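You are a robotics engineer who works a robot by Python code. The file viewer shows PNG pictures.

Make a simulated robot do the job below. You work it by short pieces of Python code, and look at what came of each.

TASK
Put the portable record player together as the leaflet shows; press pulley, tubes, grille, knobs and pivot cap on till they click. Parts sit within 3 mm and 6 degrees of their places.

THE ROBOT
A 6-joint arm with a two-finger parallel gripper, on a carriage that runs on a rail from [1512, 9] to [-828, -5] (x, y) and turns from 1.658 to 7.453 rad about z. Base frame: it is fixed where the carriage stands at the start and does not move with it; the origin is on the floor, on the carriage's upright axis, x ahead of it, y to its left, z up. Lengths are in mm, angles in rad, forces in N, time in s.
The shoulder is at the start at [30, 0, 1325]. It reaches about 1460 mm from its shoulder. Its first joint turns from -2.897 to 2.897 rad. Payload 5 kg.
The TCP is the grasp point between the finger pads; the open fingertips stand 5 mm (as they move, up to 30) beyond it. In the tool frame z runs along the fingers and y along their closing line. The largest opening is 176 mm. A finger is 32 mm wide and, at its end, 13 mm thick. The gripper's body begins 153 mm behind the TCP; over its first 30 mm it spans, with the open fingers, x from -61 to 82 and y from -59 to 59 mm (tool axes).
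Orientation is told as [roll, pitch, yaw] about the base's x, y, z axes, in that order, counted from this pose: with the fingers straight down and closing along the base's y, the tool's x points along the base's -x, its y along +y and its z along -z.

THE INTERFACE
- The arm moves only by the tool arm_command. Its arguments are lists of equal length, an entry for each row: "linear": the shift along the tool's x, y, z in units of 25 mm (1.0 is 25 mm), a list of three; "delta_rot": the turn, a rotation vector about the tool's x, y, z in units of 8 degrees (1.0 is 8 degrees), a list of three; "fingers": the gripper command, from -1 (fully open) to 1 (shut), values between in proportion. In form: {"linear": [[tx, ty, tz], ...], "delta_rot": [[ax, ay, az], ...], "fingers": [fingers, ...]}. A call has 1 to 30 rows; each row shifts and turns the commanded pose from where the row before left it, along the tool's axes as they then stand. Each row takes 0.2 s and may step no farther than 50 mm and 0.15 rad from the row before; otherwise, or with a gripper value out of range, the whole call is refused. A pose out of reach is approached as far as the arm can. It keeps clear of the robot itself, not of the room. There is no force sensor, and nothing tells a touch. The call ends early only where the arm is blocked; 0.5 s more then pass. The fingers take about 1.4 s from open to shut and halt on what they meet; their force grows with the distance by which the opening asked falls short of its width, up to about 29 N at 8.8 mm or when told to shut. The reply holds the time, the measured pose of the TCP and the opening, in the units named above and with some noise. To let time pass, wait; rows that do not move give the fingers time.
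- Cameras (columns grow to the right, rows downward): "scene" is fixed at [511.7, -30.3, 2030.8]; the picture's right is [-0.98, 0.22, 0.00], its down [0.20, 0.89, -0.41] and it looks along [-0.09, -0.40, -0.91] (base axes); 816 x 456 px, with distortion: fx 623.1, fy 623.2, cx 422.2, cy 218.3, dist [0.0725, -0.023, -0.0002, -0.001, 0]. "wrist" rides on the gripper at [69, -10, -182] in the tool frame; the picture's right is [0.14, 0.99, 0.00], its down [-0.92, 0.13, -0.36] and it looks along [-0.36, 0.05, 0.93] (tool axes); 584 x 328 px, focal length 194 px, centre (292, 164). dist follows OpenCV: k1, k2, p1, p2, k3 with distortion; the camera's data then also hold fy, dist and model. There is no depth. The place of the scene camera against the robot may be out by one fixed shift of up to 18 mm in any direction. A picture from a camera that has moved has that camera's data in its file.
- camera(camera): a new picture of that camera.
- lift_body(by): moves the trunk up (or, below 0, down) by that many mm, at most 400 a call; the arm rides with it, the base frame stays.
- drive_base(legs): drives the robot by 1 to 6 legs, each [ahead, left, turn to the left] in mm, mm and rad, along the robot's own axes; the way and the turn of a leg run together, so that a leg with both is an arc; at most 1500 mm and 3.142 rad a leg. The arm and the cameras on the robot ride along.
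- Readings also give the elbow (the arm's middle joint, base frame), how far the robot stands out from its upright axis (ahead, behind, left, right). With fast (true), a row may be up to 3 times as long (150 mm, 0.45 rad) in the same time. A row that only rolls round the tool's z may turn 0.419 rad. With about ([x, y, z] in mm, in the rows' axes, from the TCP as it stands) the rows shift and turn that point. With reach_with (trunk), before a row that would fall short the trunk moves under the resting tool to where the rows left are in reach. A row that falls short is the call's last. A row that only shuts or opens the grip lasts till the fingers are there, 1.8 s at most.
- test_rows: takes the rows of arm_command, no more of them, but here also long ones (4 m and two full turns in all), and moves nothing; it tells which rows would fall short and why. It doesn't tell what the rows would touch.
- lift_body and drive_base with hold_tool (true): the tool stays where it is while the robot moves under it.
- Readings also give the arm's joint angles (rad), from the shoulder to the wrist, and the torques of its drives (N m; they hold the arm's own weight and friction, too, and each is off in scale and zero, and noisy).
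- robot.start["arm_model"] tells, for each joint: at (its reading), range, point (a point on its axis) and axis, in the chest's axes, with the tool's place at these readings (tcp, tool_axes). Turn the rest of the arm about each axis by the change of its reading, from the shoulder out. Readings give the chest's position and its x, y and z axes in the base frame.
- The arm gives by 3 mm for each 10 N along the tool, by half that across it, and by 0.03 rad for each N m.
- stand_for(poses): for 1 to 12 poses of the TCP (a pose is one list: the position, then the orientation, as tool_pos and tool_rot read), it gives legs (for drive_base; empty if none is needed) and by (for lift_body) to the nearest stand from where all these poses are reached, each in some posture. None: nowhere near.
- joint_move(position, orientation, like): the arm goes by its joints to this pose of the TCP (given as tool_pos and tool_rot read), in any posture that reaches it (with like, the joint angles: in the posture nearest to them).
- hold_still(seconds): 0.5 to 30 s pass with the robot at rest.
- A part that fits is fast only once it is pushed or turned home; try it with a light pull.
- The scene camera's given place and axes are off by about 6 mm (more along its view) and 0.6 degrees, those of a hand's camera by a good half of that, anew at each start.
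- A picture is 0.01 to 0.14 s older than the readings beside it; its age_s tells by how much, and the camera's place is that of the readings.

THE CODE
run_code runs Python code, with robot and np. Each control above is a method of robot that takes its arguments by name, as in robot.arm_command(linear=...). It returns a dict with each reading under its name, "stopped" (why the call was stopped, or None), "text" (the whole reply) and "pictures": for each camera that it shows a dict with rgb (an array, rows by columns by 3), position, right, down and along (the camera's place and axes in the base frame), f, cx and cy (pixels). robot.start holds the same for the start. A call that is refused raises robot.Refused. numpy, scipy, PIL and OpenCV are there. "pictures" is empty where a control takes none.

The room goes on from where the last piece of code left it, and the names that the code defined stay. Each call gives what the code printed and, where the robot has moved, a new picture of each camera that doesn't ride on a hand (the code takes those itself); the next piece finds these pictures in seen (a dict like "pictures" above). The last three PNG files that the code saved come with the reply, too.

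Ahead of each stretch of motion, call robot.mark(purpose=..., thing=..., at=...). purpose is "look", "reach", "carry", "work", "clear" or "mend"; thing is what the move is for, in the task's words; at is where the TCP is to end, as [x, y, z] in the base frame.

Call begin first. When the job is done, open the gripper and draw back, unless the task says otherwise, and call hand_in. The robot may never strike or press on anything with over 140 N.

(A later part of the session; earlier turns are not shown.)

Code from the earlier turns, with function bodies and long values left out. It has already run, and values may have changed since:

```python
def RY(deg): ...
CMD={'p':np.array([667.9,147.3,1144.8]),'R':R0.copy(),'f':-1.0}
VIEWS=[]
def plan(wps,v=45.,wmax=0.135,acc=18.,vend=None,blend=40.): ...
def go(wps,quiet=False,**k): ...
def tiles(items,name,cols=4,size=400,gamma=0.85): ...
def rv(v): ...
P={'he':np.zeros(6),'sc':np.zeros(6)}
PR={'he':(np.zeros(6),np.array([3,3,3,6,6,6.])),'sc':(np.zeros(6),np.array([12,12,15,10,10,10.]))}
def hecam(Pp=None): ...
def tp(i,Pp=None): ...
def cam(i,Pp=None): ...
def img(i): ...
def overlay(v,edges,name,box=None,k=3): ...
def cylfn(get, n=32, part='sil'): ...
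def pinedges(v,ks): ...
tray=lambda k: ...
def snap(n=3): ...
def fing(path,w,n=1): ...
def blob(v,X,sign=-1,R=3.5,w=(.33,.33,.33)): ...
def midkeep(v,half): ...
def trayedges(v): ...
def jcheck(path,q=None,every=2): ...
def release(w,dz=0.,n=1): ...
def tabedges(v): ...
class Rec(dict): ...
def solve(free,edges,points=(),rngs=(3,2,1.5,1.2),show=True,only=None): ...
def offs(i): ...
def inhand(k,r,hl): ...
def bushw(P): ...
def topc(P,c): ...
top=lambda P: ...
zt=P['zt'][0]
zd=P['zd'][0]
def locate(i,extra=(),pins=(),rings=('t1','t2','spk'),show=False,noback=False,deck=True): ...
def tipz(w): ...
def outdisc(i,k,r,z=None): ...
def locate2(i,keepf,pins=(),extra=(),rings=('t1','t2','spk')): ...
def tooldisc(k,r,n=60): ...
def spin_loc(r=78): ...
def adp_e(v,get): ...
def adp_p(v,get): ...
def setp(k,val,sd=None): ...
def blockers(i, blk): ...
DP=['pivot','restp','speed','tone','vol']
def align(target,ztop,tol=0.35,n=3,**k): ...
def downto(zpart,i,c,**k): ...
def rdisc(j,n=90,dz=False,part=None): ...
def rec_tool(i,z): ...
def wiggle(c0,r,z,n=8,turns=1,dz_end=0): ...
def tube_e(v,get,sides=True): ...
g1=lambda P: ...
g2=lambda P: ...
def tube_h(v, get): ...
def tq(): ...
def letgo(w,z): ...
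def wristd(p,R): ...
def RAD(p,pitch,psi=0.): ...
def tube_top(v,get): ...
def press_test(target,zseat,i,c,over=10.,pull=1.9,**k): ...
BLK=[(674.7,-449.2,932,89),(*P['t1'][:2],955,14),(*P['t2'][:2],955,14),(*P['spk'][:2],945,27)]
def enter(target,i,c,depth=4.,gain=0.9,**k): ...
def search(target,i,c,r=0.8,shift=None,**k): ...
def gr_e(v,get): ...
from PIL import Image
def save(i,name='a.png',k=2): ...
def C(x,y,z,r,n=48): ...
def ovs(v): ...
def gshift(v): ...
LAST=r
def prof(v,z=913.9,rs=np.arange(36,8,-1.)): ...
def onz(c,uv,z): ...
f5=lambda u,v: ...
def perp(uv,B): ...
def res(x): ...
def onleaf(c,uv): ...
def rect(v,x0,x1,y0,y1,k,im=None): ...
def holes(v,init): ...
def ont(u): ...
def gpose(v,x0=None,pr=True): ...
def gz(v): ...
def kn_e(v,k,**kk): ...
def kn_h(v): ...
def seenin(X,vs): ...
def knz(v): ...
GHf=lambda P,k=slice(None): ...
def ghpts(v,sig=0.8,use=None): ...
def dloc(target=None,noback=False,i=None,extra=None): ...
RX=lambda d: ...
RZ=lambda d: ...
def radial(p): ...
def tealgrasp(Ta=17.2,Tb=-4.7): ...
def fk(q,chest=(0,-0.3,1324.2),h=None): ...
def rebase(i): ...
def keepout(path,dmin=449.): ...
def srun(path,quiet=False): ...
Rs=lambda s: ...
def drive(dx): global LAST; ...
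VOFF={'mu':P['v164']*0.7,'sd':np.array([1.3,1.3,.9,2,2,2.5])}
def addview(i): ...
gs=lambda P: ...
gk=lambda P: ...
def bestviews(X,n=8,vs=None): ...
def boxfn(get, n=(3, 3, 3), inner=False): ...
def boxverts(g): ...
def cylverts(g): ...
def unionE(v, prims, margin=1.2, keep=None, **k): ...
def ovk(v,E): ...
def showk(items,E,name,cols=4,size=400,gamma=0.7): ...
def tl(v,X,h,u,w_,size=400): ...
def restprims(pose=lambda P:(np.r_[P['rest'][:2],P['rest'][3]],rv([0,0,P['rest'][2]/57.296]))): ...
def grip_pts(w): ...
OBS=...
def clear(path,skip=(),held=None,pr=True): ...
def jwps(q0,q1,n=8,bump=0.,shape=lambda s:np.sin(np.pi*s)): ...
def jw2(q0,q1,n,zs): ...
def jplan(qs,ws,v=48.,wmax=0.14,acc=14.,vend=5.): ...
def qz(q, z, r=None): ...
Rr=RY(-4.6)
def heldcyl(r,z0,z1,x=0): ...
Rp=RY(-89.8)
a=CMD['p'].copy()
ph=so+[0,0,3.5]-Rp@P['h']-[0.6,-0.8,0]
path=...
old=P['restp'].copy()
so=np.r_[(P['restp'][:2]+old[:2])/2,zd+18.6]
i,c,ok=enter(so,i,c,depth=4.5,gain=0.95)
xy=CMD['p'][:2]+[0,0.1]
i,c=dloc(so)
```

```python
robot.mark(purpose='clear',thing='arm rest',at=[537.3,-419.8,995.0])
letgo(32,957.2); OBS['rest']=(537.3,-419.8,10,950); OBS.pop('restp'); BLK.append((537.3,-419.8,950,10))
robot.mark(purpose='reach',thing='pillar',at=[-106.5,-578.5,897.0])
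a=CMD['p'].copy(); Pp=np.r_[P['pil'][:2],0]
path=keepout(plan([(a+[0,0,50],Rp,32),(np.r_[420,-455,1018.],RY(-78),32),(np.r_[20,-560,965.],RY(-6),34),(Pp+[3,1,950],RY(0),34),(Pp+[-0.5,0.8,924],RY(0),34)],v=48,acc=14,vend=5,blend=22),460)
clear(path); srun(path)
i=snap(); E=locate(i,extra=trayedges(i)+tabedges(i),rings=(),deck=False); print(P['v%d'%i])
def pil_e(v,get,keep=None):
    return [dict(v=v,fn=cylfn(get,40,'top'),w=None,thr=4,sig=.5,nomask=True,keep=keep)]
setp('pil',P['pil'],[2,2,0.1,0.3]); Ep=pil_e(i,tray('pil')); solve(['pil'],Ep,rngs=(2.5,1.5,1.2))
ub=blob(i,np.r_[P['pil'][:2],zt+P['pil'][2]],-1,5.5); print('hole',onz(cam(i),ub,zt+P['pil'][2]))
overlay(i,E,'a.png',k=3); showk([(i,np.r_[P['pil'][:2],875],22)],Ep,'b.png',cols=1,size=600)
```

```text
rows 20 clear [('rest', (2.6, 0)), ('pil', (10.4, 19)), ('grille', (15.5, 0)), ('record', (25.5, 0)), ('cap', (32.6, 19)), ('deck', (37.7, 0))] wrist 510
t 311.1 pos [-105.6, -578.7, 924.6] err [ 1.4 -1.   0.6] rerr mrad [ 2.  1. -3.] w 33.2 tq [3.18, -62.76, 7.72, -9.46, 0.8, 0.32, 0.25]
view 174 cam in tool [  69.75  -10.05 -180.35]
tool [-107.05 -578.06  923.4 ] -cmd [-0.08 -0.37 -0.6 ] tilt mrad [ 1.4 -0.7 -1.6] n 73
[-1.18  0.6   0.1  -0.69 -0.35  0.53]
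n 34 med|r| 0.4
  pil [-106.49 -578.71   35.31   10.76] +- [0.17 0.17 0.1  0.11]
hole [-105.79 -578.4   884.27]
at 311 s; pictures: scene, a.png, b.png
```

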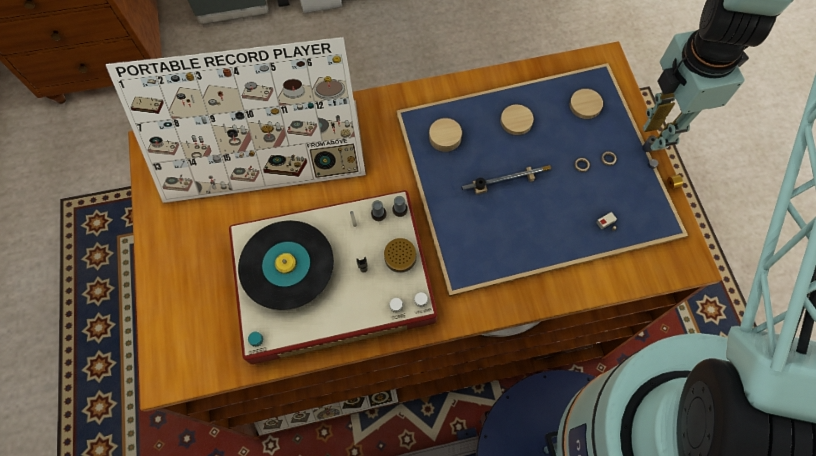

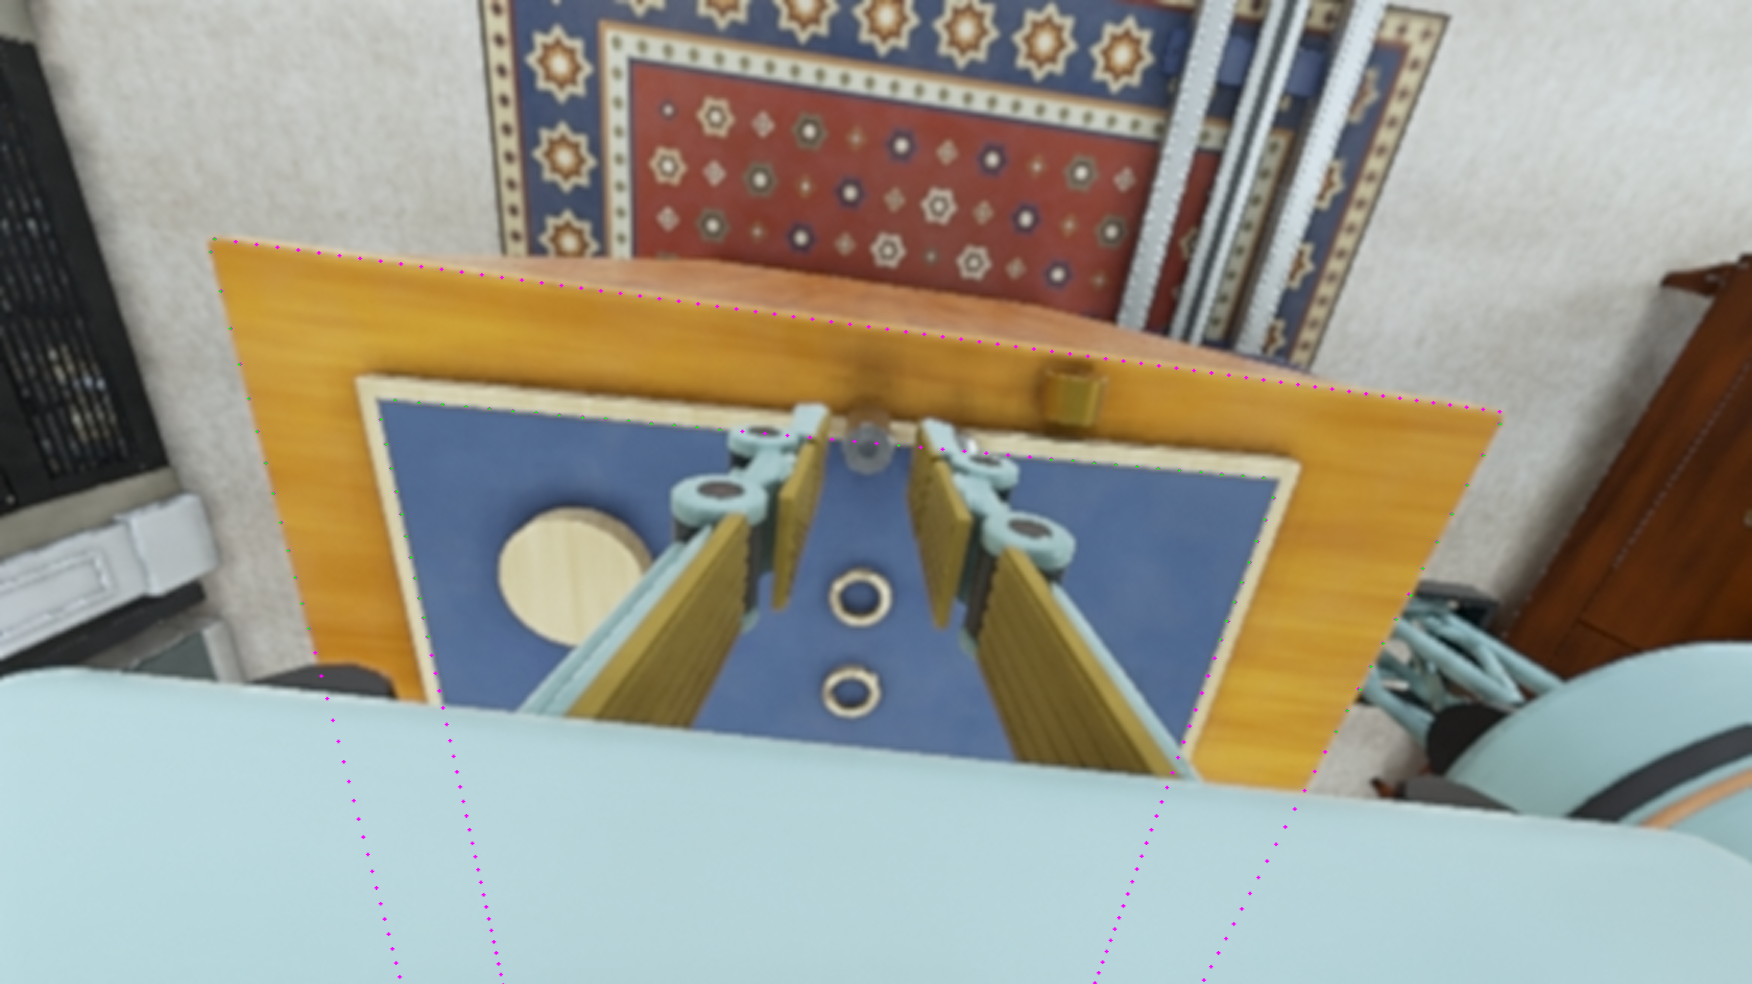

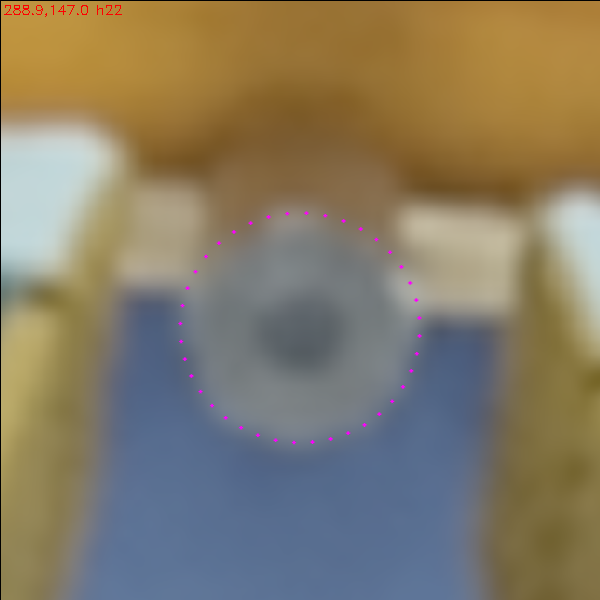

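```python
tgt=np.r_[P['pil'][:2]+[0.15,0.1],897.]-offs(i)*0.7
path=plan([(tgt,RY(0),34)],v=9,acc=5,vend=3); path=fing(path,6,1); srun(path)
i=snap(); PR['v%d'%i]=(P['v174'].copy(),np.array([1,1,.7,2,2,2])); E=locate(i,extra=trayedges(i)+tabedges(i),rings=(),deck=False); print(P['v%d'%i])
p,R=tp(i); setp('w',P['pil'][:2],[2,2]); gp=lambda P:(P['w'][0],P['w'][1],zt,zt+35.5,10.8); Ep=pil_e(i,gp,midkeep(i,8)); solve(['w'],Ep,rngs=(2,1.5,1.2))
ub=blob(i,np.r_[P['w'],zt+35.5],-1,5.5); Xh=onz(cam(i),ub,zt+35.5); print('hole',Xh)
print('in hand',R.T@(np.r_[P['w'],zt]-p),R.T@(np.r_[Xh[:2],zt]-p),R.T@(np.r_[P['pil'][:2],zt]-p))
showk([(i,np.r_[P['pil'][:2],875],22)],Ep,'b.png',cols=1,size=600)
```

```text
t 313.1 pos [-104.7, -579.7, 897.0] err [ 1.6 -1.4 -0.4] rerr mrad [ 2.  2. -3.] w 20.7 tq [3.02, -62.64, 6.45, -9.7, 0.49, -0.02, 0.5]
view 175 cam in tool [  68.63  -11.24 -181.89]
tool [-105.35 -579.63  897.03] -cmd [ 0.93 -1.28 -0.39] tilt mrad [ 1.3  0.7 -1.9] n 70
[-0.65  0.74  0.35 -1.09 -1.07 -0.39]
n 21 med|r| 0.45
  w [-106.97 -579.4 ] +- [0.16 0.3 ]
hole [-104.88 -580.13  884.45]
in hand [ 1.59  0.17 48.08] [-0.51 -0.56 48.08] [ 1.1   0.85 48.08]
at 313 s; pictures: scene, b.png
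```

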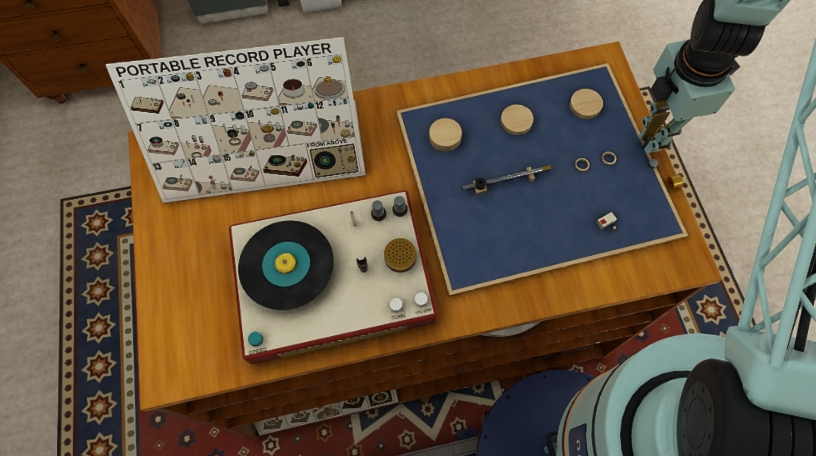

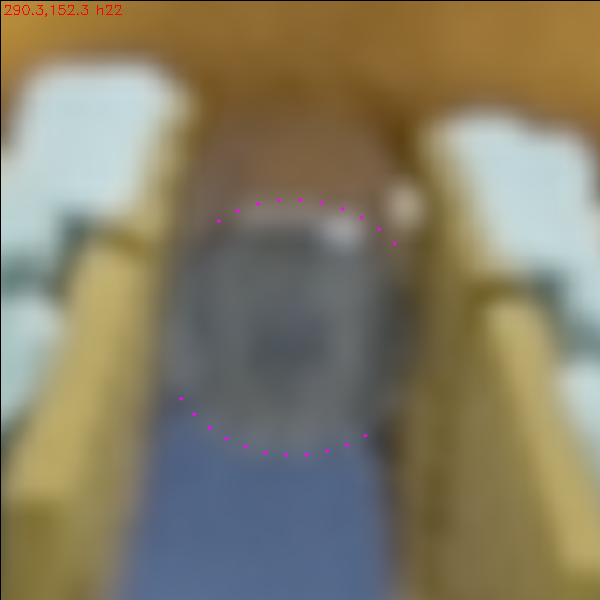

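```python
setp('h',[1.2,-0.1,48.1]); OBS.pop('pil')
old=P['pivot'].copy(); setp('pivot',old,[.4,.4,.5,.2]); solve(['pivot'],sum([pinedges(v,['pivot']) for v in (163,164,165,168,171,173,149,150,156,158)],[]),rngs=(1.5,1.2))
P['pivot']=(P['pivot']+old)/2; so=np.r_[P['pivot'][:2],zd+P['pivot'][2]]; print(so); DP[:]=[]
robot.mark(purpose='carry',thing='pillar',at=[537.7,-513.2,948.5])
a=CMD['p'].copy(); ph=so+[0,0,3.5]-RY(0)@P['h']-[3.0,-0.8,0]
path=keepout(plan([(a+[3,0,40],),(np.r_[380,-530,1030.],),(ph+[-12,0,22],),(ph,)],v=48,acc=14,vend=3,blend=40),460)
clear(path,held=heldcyl(10.5,12,48.1)); srun(path)
i,c=dloc(so); print(P['v%d'%i]); overlay(i,VIEWS[i]['E']+pinedges(i,['pivot']),'a.png',k=3)
p,R=tp(i); setp('w',c[:2],[2,2]); gp=lambda P:(P['w'][0],P['w'][1],c[2],c[2]+35.5,10.5); Ep=[dict(v=i,fn=cylfn(gp,48),w=(-.33,-.33,-.33),thr=4,sig=.5,nomask=True,keep=midkeep(i,7.5))]
solve(['w'],Ep,rngs=(2,1.5,1.2)); print(R.T@(np.r_[P['w'],c[2]]-p))
showk([(i,c+[0,0,20],22)],Ep+pinedges(i,['pivot']),'b.png',cols=1,size=600)
```

```text
n 183 med|r| 0.17
  pivot [ 537.7  -513.22   59.71    3.34] +- [0.07 0.11 0.21 0.05]
[ 537.68 -513.19  959.8 ]
rows 19 clear [('pivot', (3.3, 18)), ('tray', (10.9, 0)), ('table', (21.2, 0)), ('cap', (21.4, 0)), ('t2', (25.5, 13)), ('t1', (25.7, 17))] wrist 551
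t 317.2 pos [537.2, -515.0, 1012.2] err [ 1.3 -2.7  0.8] rerr mrad [ 2.  2. -3.] w 20.7 tq [3.83, -58.34, 6.9, -12.96, 0.41, 0.15, 0.55]
view 176 cam in tool [  67.83  -10.04 -181.69]
  tool [ 537.06 -514.67 1011.44] lag [ 1.18 -2.38  0.04] tilt [ 6.4  1.6 -1.9] n 51 [36] part [ 535.79 -514.46  963.34] ('off', array([-1.89, -1.27]))
[-0.68  0.26 -0.15  3.88 -0.29 -0.48]
n 21 med|r| 0.49
  w [ 535.65 -514.67] +- [0.17 0.35]
[ 1.33 -0.31 48.1 ]
at 317 s; pictures: scene, a.png, b.png
```

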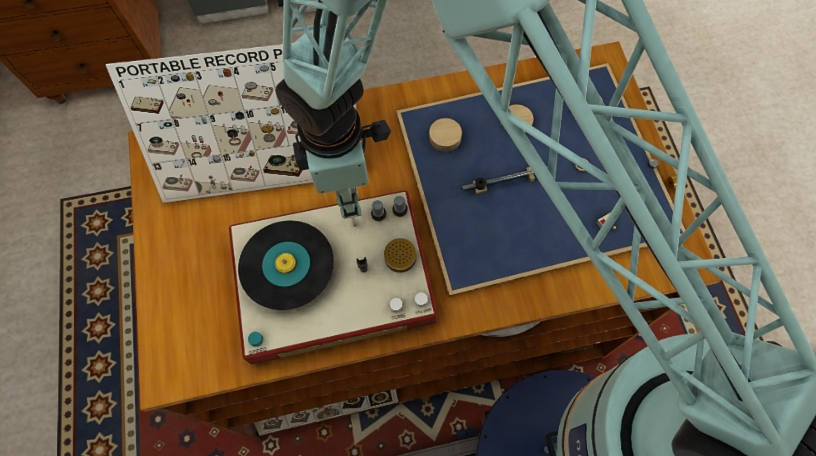

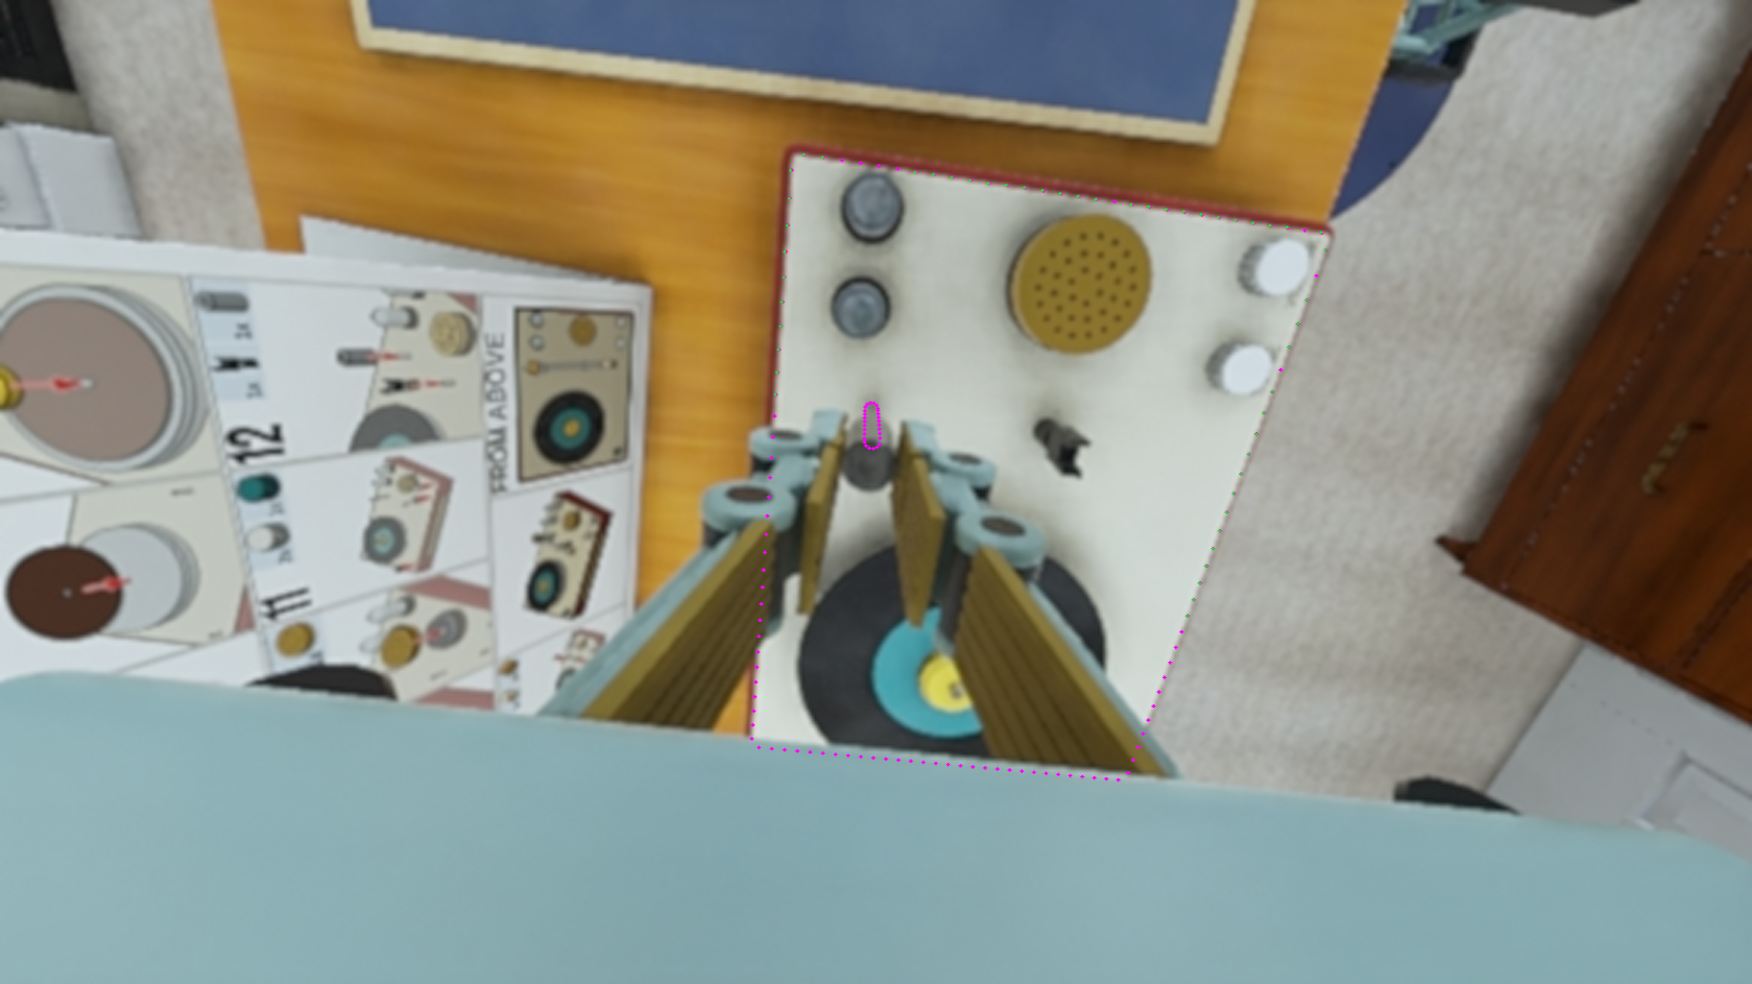

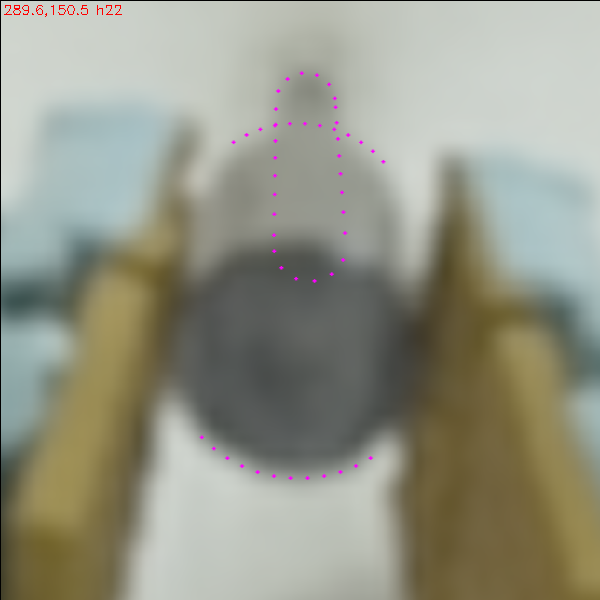

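```python
setp('h',[1.3,-0.15,48.1]); p,R=tp(i); c=p+R@P['h']
robot.mark(purpose='work',thing='pillar',at=[539.0,-513.2,948.5])
i,c,ok=enter(so,i,c,depth=5,gain=0.95); print(ok)
```

```text
view 177 cam in tool [  67.63  -11.76 -182.1 ]
  tool [ 539.32 -513.21 1003.04] lag [ 1.55 -2.17  0.19] tilt [ 7.5  2.  -2.5] n 49 [36] part [ 537.93 -512.99  954.94] ('off', array([0.25, 0.2 ]))
   tq [0.73, -59.93, 6.55, -13.14, -0.05, 0.13, 1.29]
True
at 318 s; pictures: scene
```

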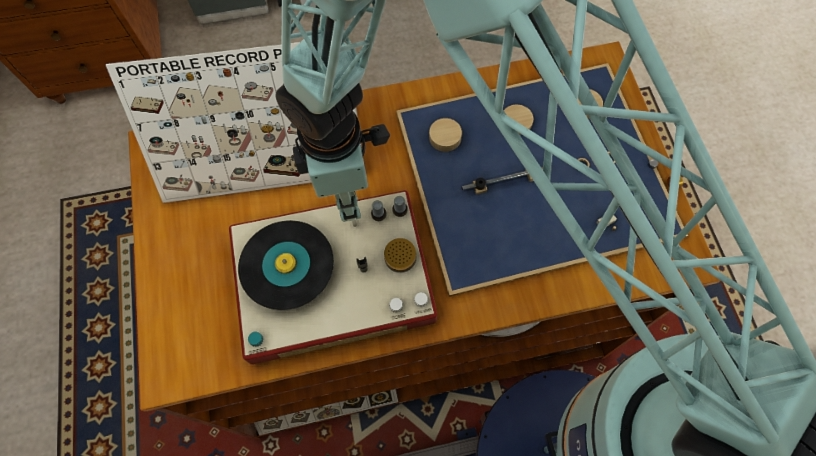

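```python
xy=CMD['p'][:2]+[-0.2,-0.3]
go([(np.r_[xy,945.3],)],v=7,acc=3,vend=2,quiet=True); i,c=dloc(so); tq(); print(LAST['width'])
Xt=np.array([267.3,-564.4,868]); 
for X in (Xt,[114,-570,866.],[306,-563.7,866.],[33,-435,855.]): print(X,[(s,v,d) for s,v,d in bestviews(np.array(X),14)])
tiles([(img(v),hecam(P).proj(np.array([0,0,25.])),20) for v in (175,176,177,i)],'b.png',cols=4,size=400,gamma=0.6)
```

```text
view 178 cam in tool [  68.33  -11.3  -183.16]
  tool [ 539.14 -512.86  948.15] lag [ 1.57 -1.53  2.85] tilt [ 5.5  1.1 -2.5] n 43 [36] part [ 537.79 -512.75  900.05] ('off', array([0.11, 0.45]))
   tq [3.59, -55.82, 5.53, -11.14, 0.81, -0.21, 0.51]
20.7
[ 267.3 -564.4  868. ] [(1.33, 37, [0.05, 0.42, -0.91]), (1.23, 92, [-0.12, -0.61, -0.79]), (1.12, 36, [0.05, 0.37, -0.93]), (1.1, 91, [-0.11, -0.57, -0.81]), (0.99, 73, [0.08, -0.4, -0.91]), (0.99, 25, [0.35, -0.48, -0.8]), (0.93, 58, [0.13, -0.69, -0.71]), (0.91, 24, [0.32, -0.46, -0.83]), (0.83, 72, [0.06, -0.35, -0.94]), (0.81, 90, [-0.52, -0.08, -0.85]), (0.81, 89, [-0.53, -0.08, -0.84]), (0.8, 88, [-0.52, -0.08, -0.85]), (0.78, 87, [-0.51, -0.08, -0.86]), (0.72, 168, [-0.7, -0.65, -0.3])]
[114, -570, 866.0] [(1.36, 58, [-0.37, -0.65, -0.66]), (1.22, 57, [-0.36, -0.63, -0.69]), (1.1, 49, [0.14, 0.55, -0.83]), (1.0, 48, [0.12, 0.51, -0.85]), (0.99, 97, [0.42, 0.56, -0.72]), (0.97, 148, [0.33, -0.48, -0.81]), (0.92, 96, [0.4, 0.54, -0.74]), (0.89, 147, [0.32, -0.45, -0.84]), (0.86, 84, [-0.16, -0.52, -0.84]), (0.82, 173, [-0.76, -0.4, -0.51]), (0.82, 25, [-0.27, -0.51, -0.82]), (0.77, 172, [-0.75, -0.39, -0.53]), (0.76, 24, [-0.25, -0.48, -0.84]), (0.75, 171, [-0.75, -0.39, -0.54])]
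[306, -563.7, 866.0] [(1.21, 37, [0.22, 0.41, -0.89]), (1.09, 92, [0.03, -0.61, -0.8]), (1.07, 126, [-0.28, -0.44, -0.85]), (1.07, 125, [-0.28, -0.44, -0.85]), (1.07, 114, [-0.28, -0.44, -0.85]), (1.07, 113, [-0.29, -0.45, -0.85]), (1.07, 112, [-0.29, -0.45, -0.85]), (1.07, 101, [-0.28, -0.44, -0.85]), (1.06, 133, [-0.28, -0.44, -0.85]), (1.06, 132, [-0.28, -0.44, -0.85]), (1.06, 131, [-0.28, -0.44, -0.85]), (1.06, 129, [-0.28, -0.44, -0.85]), (1.06, 120, [-0.28, -0.45, -0.85]), (1.06, 119, [-0.28, -0.44, -0.85])]
[33, -435, 855.0] [(1.36, 48, [-0.14, 0.75, -0.64]), (1.25, 96, [0.1, 0.78, -0.61]), (1.24, 65, [0.32, 0.76, -0.57]), (1.24, 64, [0.32, 0.76, -0.57]), (1.22, 63, [0.32, 0.75, -0.57]), (1.14, 62, [0.32, 0.74, -0.59]), (1.04, 31, [0.09, -0.04, -0.99]), (1.04, 30, [0.09, -0.04, -0.99]), (0.99, 155, [0.36, 0.14, -0.92]), (0.97, 148, [0.02, 0.06, -1.0]), (0.96, 86, [-0.48, -0.31, -0.82]), (0.96, 25, [-0.57, 0.03, -0.82]), (0.91, 154, [0.33, 0.12, -0.94]), (0.91, 29, [0.09, 0.03, -1.0])]
at 321 s; pictures: scene, b.png
```

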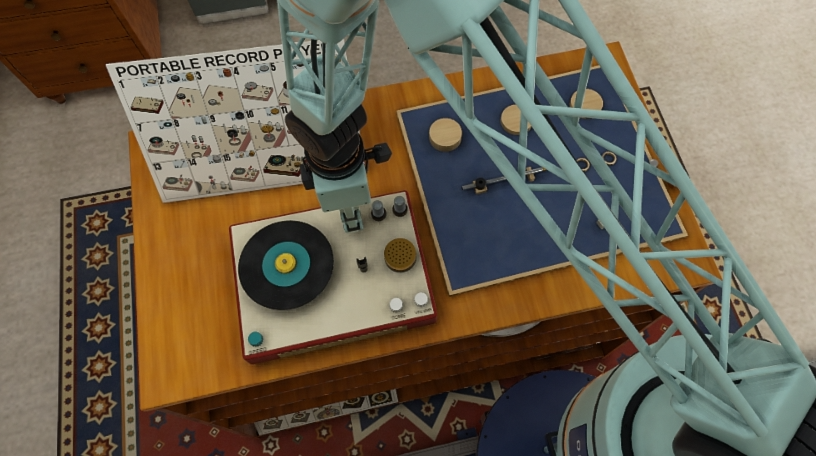

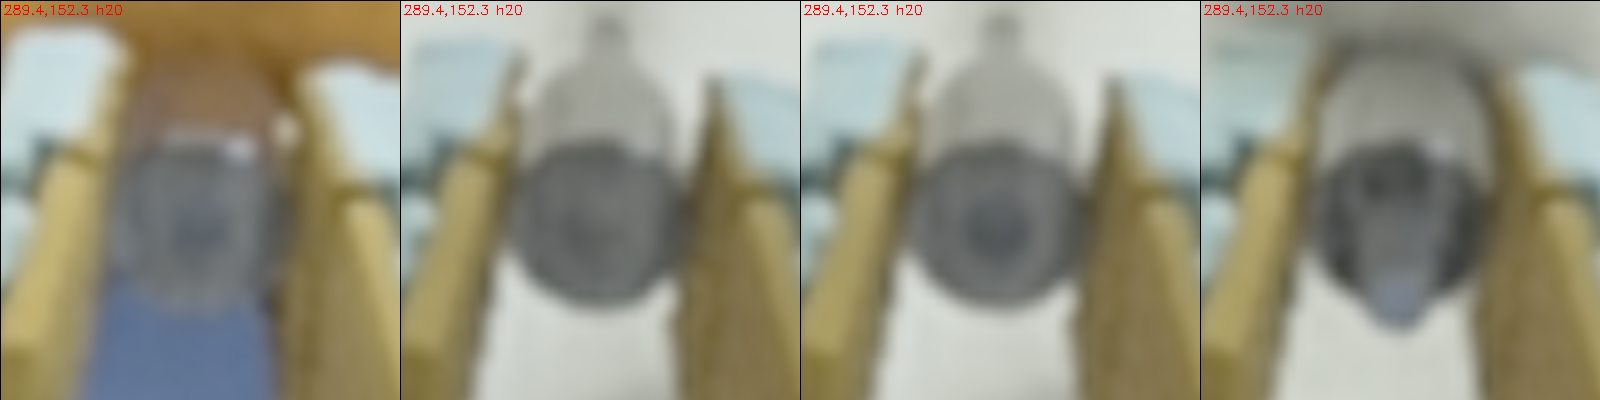

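```python
items=[(img(v),cam(v).proj(np.array([275,-564.4,865.])),h) for v,h in ((37,50),(92,48),(73,40),(25,40),(58,38),(168,30),(173,35),(161,25))]
tiles(items,'a.png',cols=4,size=440,gamma=0.65)
items=[(img(v),cam(v).proj(np.array([128,-570,863.])),h) for v,h in ((58,42),(49,36),(97,32),(148,32),(84,28),(173,28),(25,28),(168,20))]
tiles(items,'b.png',cols=4,size=440,gamma=0.75)
A_=np.mean([rect(v,285,420,5,100,11) for v in (176,177)],0); Image.fromarray((255*(np.clip(A_,0,255)/255)**0.9).astype(np.uint8)).save('c.png')
```

```text
at 321 s; pictures: a.png, b.png, c.png
```

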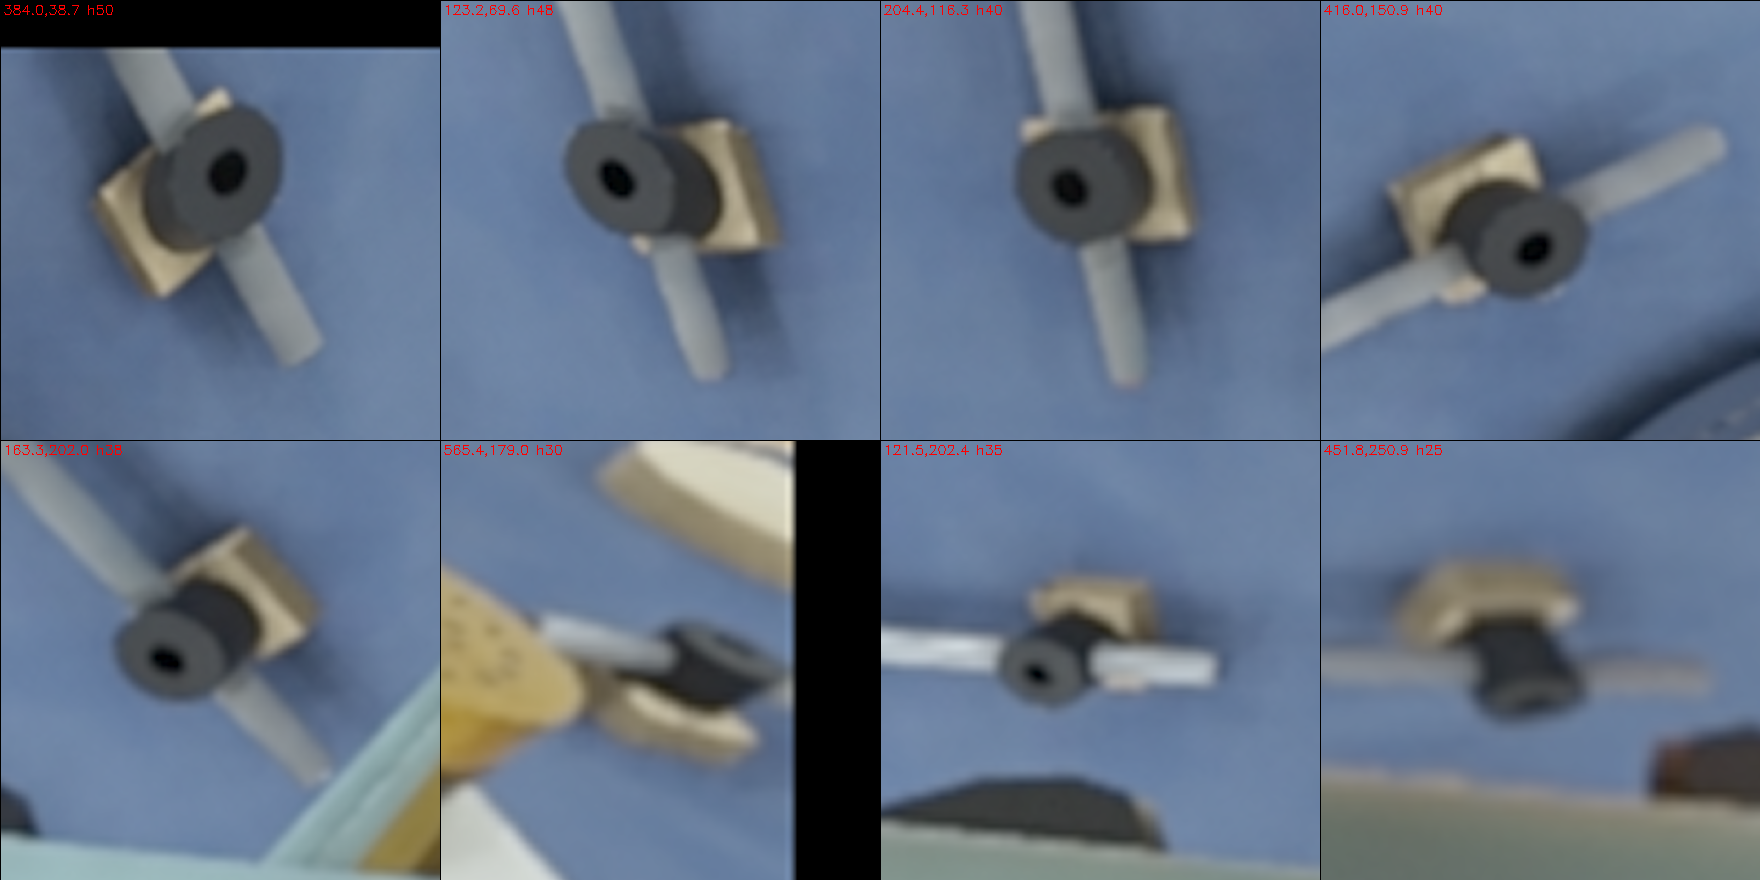

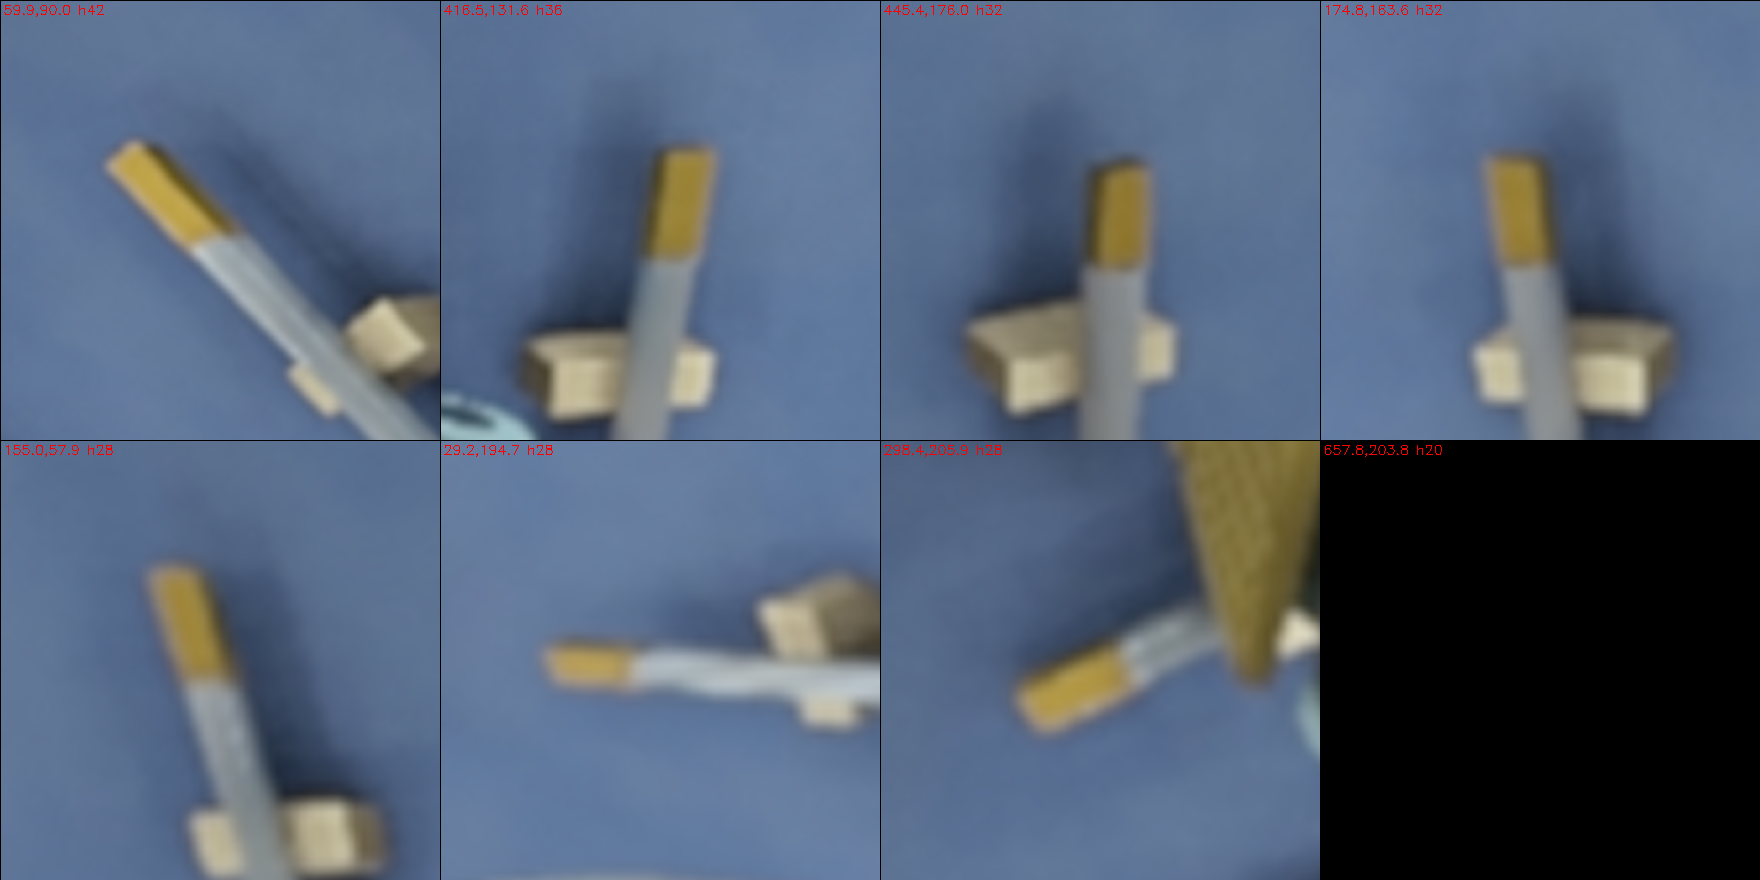

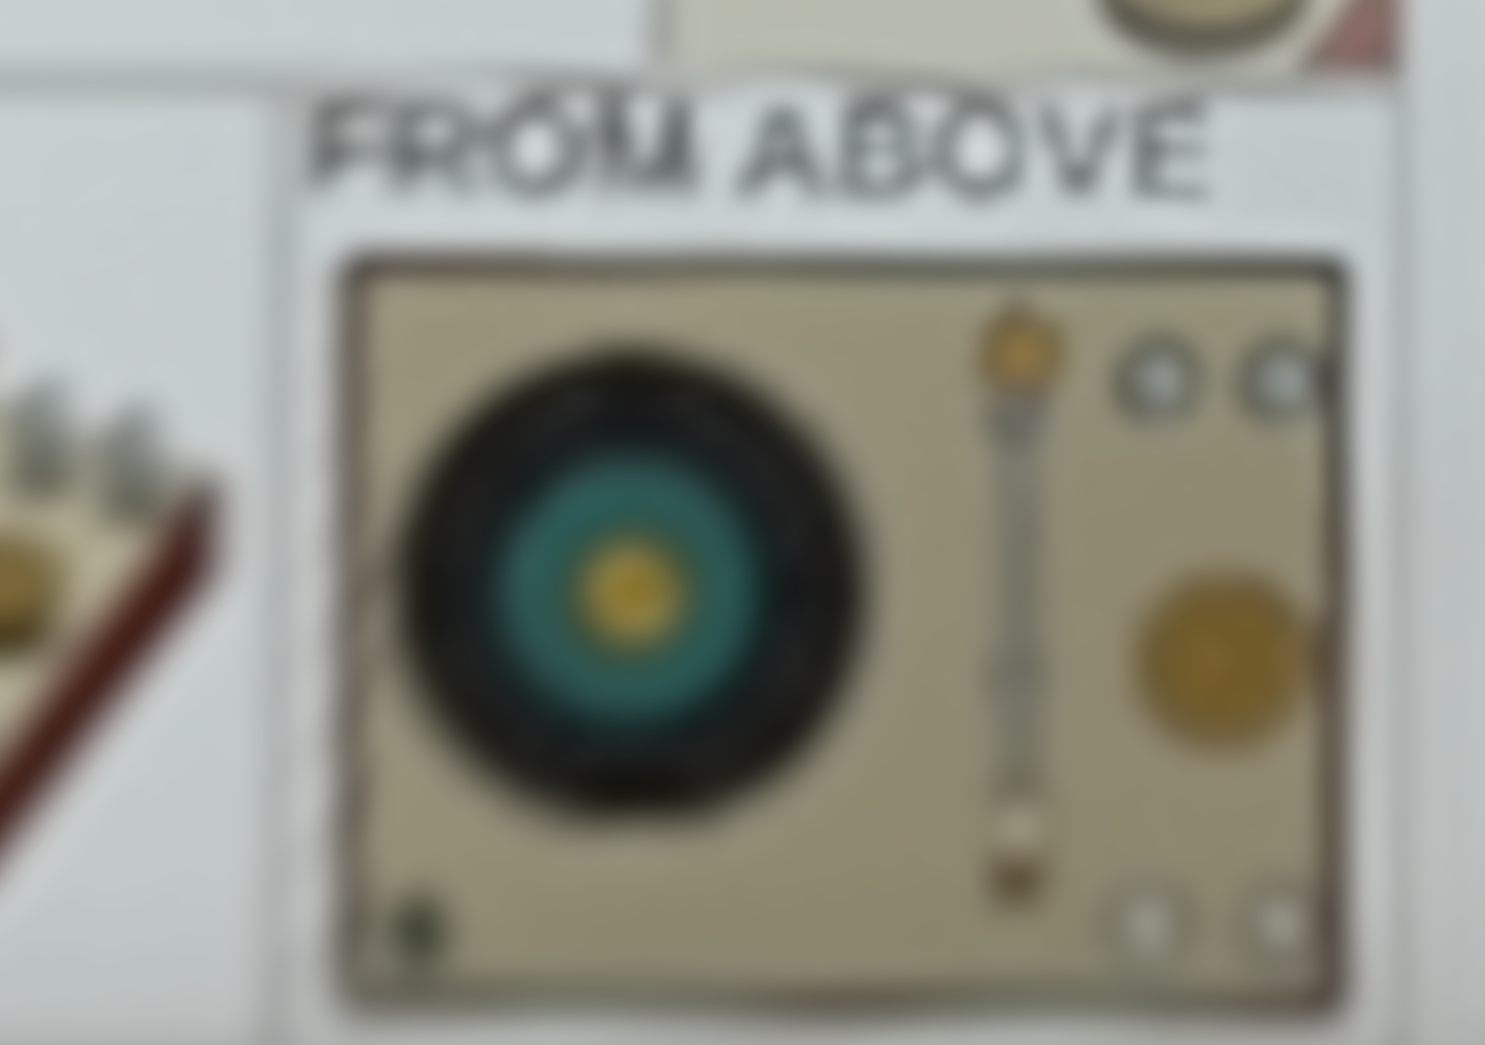

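```python
setp('arm',[267.3,-564.4,866.,182.,0.],[4,4,4,4,1.0])   # hub axis x,y ; rod height ; heading of the long end ; pitch (deg, tip up)
setp('as',[11,8,9,4,38.7,138,154,3.5,2.3],[2,3,3,1,3,5,5,1,1])  # hub r, above rod, below rod, rod r, stub, tip start, tip end, tip half width, half thickness
def armpose(P): a=P['arm']; return a[:3],rv([0,0,a[3]/57.296])@rv([0,-a[4]/57.296,0])
def armprims(pose=armpose):
    S=lambda P:P['as']
    def hub(P): O,A=pose(P); s=S(P); return O+A[:,2]*(s[1]-s[2])/2,A[:,2],s[0],(s[1]+s[2])/2
    def rod(P): O,A=pose(P); s=S(P); return O+A[:,0]*(s[5]-s[4])/2,A[:,0],s[3],(s[5]+s[4])/2
    def tip(P): O,A=pose(P); s=S(P); return O+A[:,0]*(s[5]+s[6])/2,A,np.array([(s[6]-s[5])/2,s[7],s[8]])
    return [('c',hub,28,3,dict(w=(-.3,-.35,-.35))),('c',rod,12,24,dict(w=(.7,.3,-.4))),('b',tip,(4,2,1),dict(w=(.6,.1,-.8)))]
AV=(37,92,73,25,58,173,49,97,148,84,147,171,155,126)
Ea=sum([unionE(v,armprims(),thr=5,sig=.5) for v in AV],[])
pts=[]
for v in (37,92,73,25,58,173,155):
    u=blob(v,np.r_[P['arm'][:2],874.],-1,4.); pts.append((v,lambda P:armpose(P)[0]+armpose(P)[1][:,2]*P['as'][1],u,0.3))
solve(['arm','as'],Ea,pts,rngs=(3,2,1.5,1.2))
showk([(v,[275,-564.4,865.],h) for v,h in ((37,50),(92,48),(73,40),(25,40),(58,38),(173,35))]+[(v,[128,-570,863.],h) for v,h in ((58,42),(49,36),(97,32),(148,32),(84,28),(173,28))],Ea,'a.png',cols=4,size=440)
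```

```text
n 526 med|r| 0.58
  arm [ 267.96 -564.21  866.66  182.43    0.21] +- [0.07 0.05 0.11 0.03 0.06]
  as [ 10.73   7.43   6.92   4.08  39.31 137.93 152.46   3.21   2.19] +- [0.09 0.2  0.24 0.04 0.17 5.   0.17 0.18 0.25]
at 321 s; pictures: a.png
```

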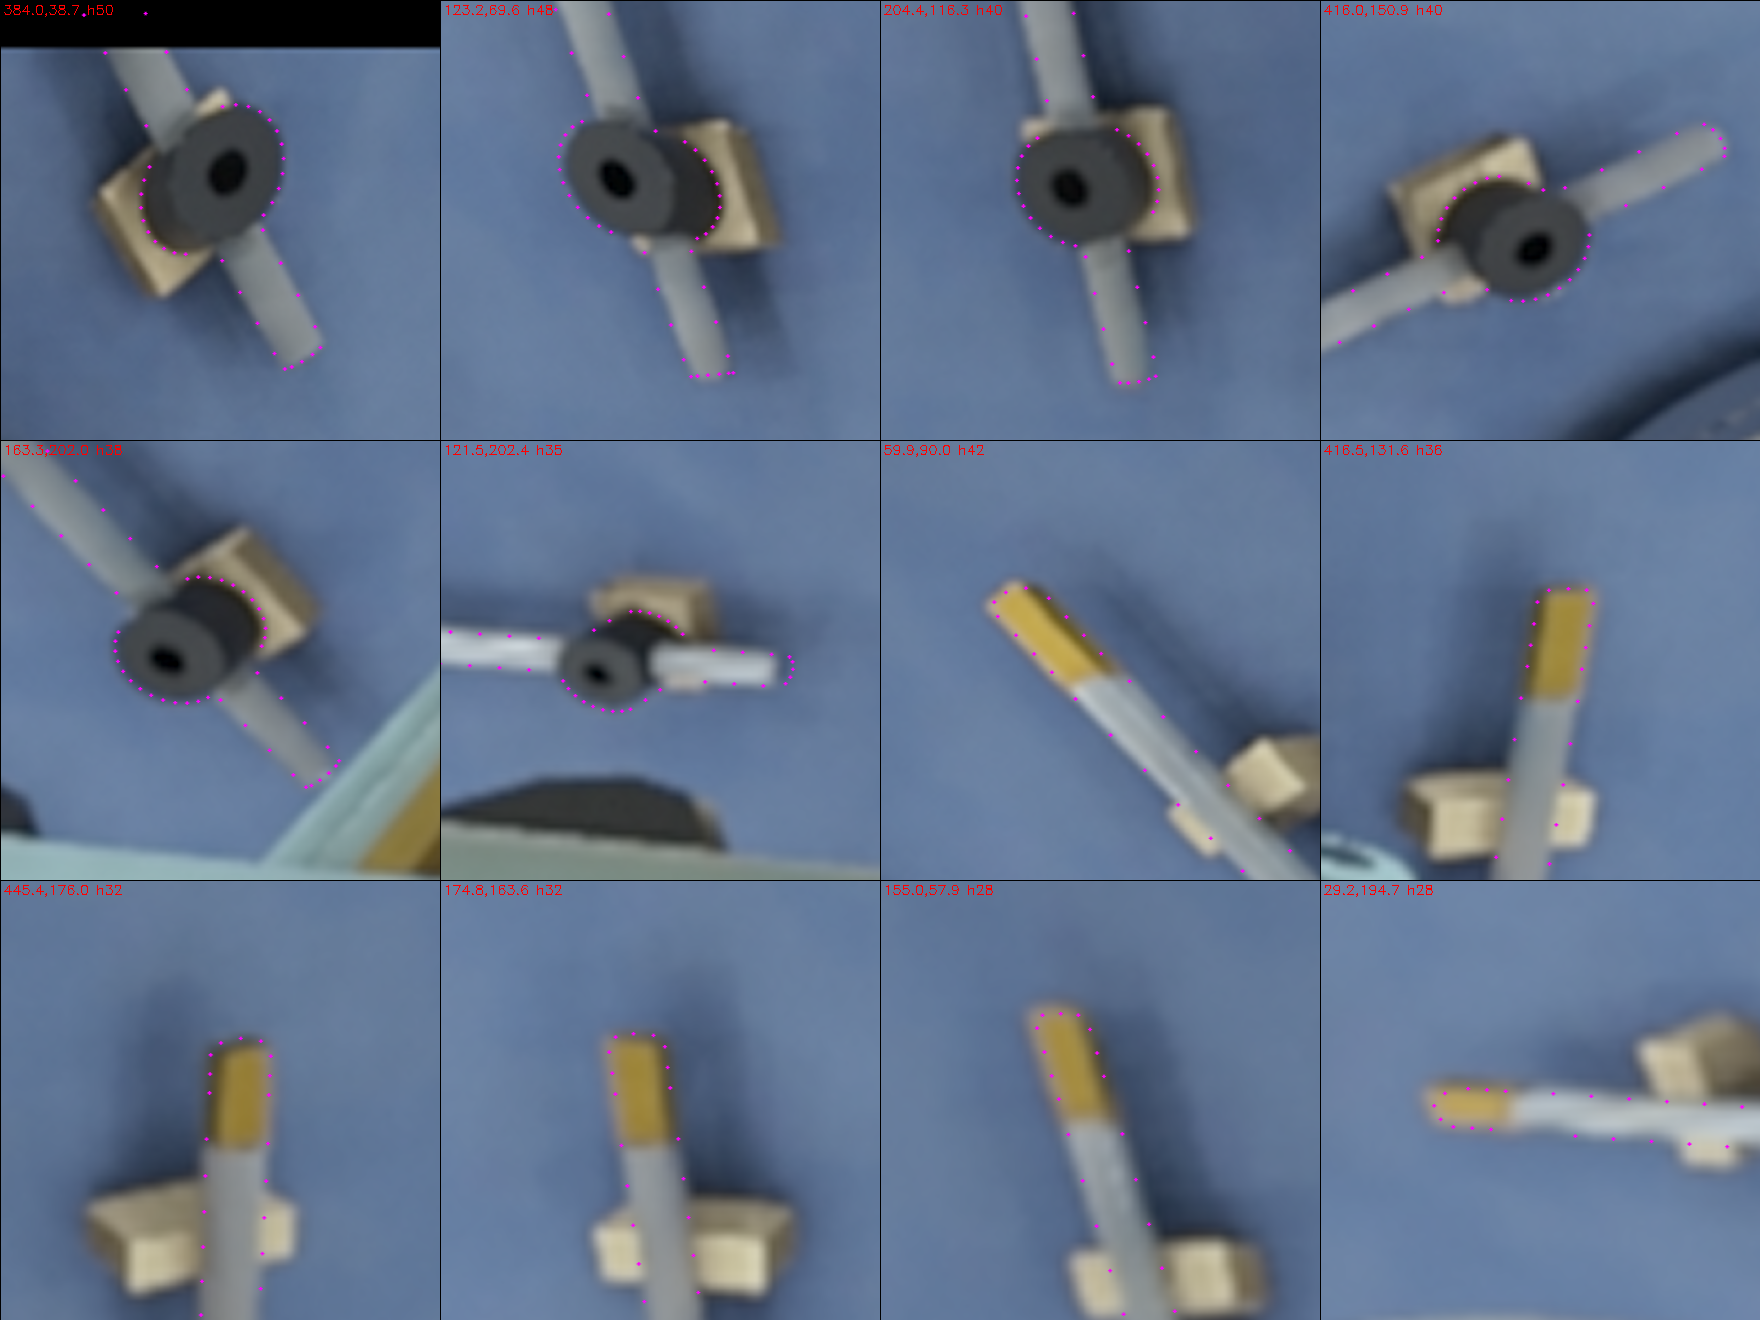

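```python
robot.mark(purpose='clear',thing='pillar',at=[539.0,-513.2,1005.0])
letgo(36,948.2); OBS['pil']=(537.7,-513.2,10.6,936)
robot.mark(purpose='reach',thing='tonearm',at=[268.0,-564.2,892.0])
a=CMD['p'].copy(); Ph=np.r_[P['arm'][:2],0]; Ra=RY(2.4)
path=plan([(a+[0,0,62],RY(0),36),(np.r_[400,-545,1016.],RY(1),36),(Ph+[12,2,955],Ra,36),(Ph+[-0.8,1.2,915],Ra,36)],v=45,acc=14,vend=5,blend=24)
clear(path); srun(path)
i=snap(); E=locate(i,extra=trayedges(i)+tabedges(i),rings=(),deck=False); print(P['v%d'%i])
arm0=P['arm'].copy(); setp('arm',arm0,[2,2,0.3,1,0.3]); Ea=unionE(i,armprims(),thr=5,sig=.5,nomask=True,keep=midkeep(i,13))
u=blob(i,np.r_[P['arm'][:2],874.],-1,4.5); pts=[(i,lambda P:armpose(P)[0]+armpose(P)[1][:,2]*P['as'][1],u,0.3)]
solve(['arm'],Ea,pts,rngs=(2.5,1.5,1.2))
overlay(i,E+Ea,'a.png',k=3); showk([(i,P['arm'][:3],24)],Ea,'b.png',cols=1,size=600)
```

```text
rows 12 clear [('pil', (5.5, 0)), ('hub', (10.3, 11)), ('pivot', (12.6, 0)), ('t1', (19.8, 0)), ('t2', (26.1, 4)), ('deck', (28.6, 0))] wrist 580
t 324.6 pos [269.9, -564.0, 916.1] err [ 2.7 -1.   1.1] rerr mrad [-1. -2.  0.] w 36.0 tq [2.8, -60.68, 6.23, -5.95, 0.68, -0.06, 0.48]
view 179 cam in tool [  67.3    -9.75 -181.73]
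tool [ 269.89 -563.22  915.75] -cmd [ 2.73 -0.2   0.75] tilt mrad [ 0.4 -1.2 -0.6] n 92
[-0.18  0.28  0.19 -0.02  0.03 -0.23]
n 61 med|r| 0.39
  arm [ 267.86 -564.52  866.62  182.38    0.24] +- [0.25 0.12 0.3  0.09 0.29]
at 325 s; pictures: scene, a.png, b.png
```

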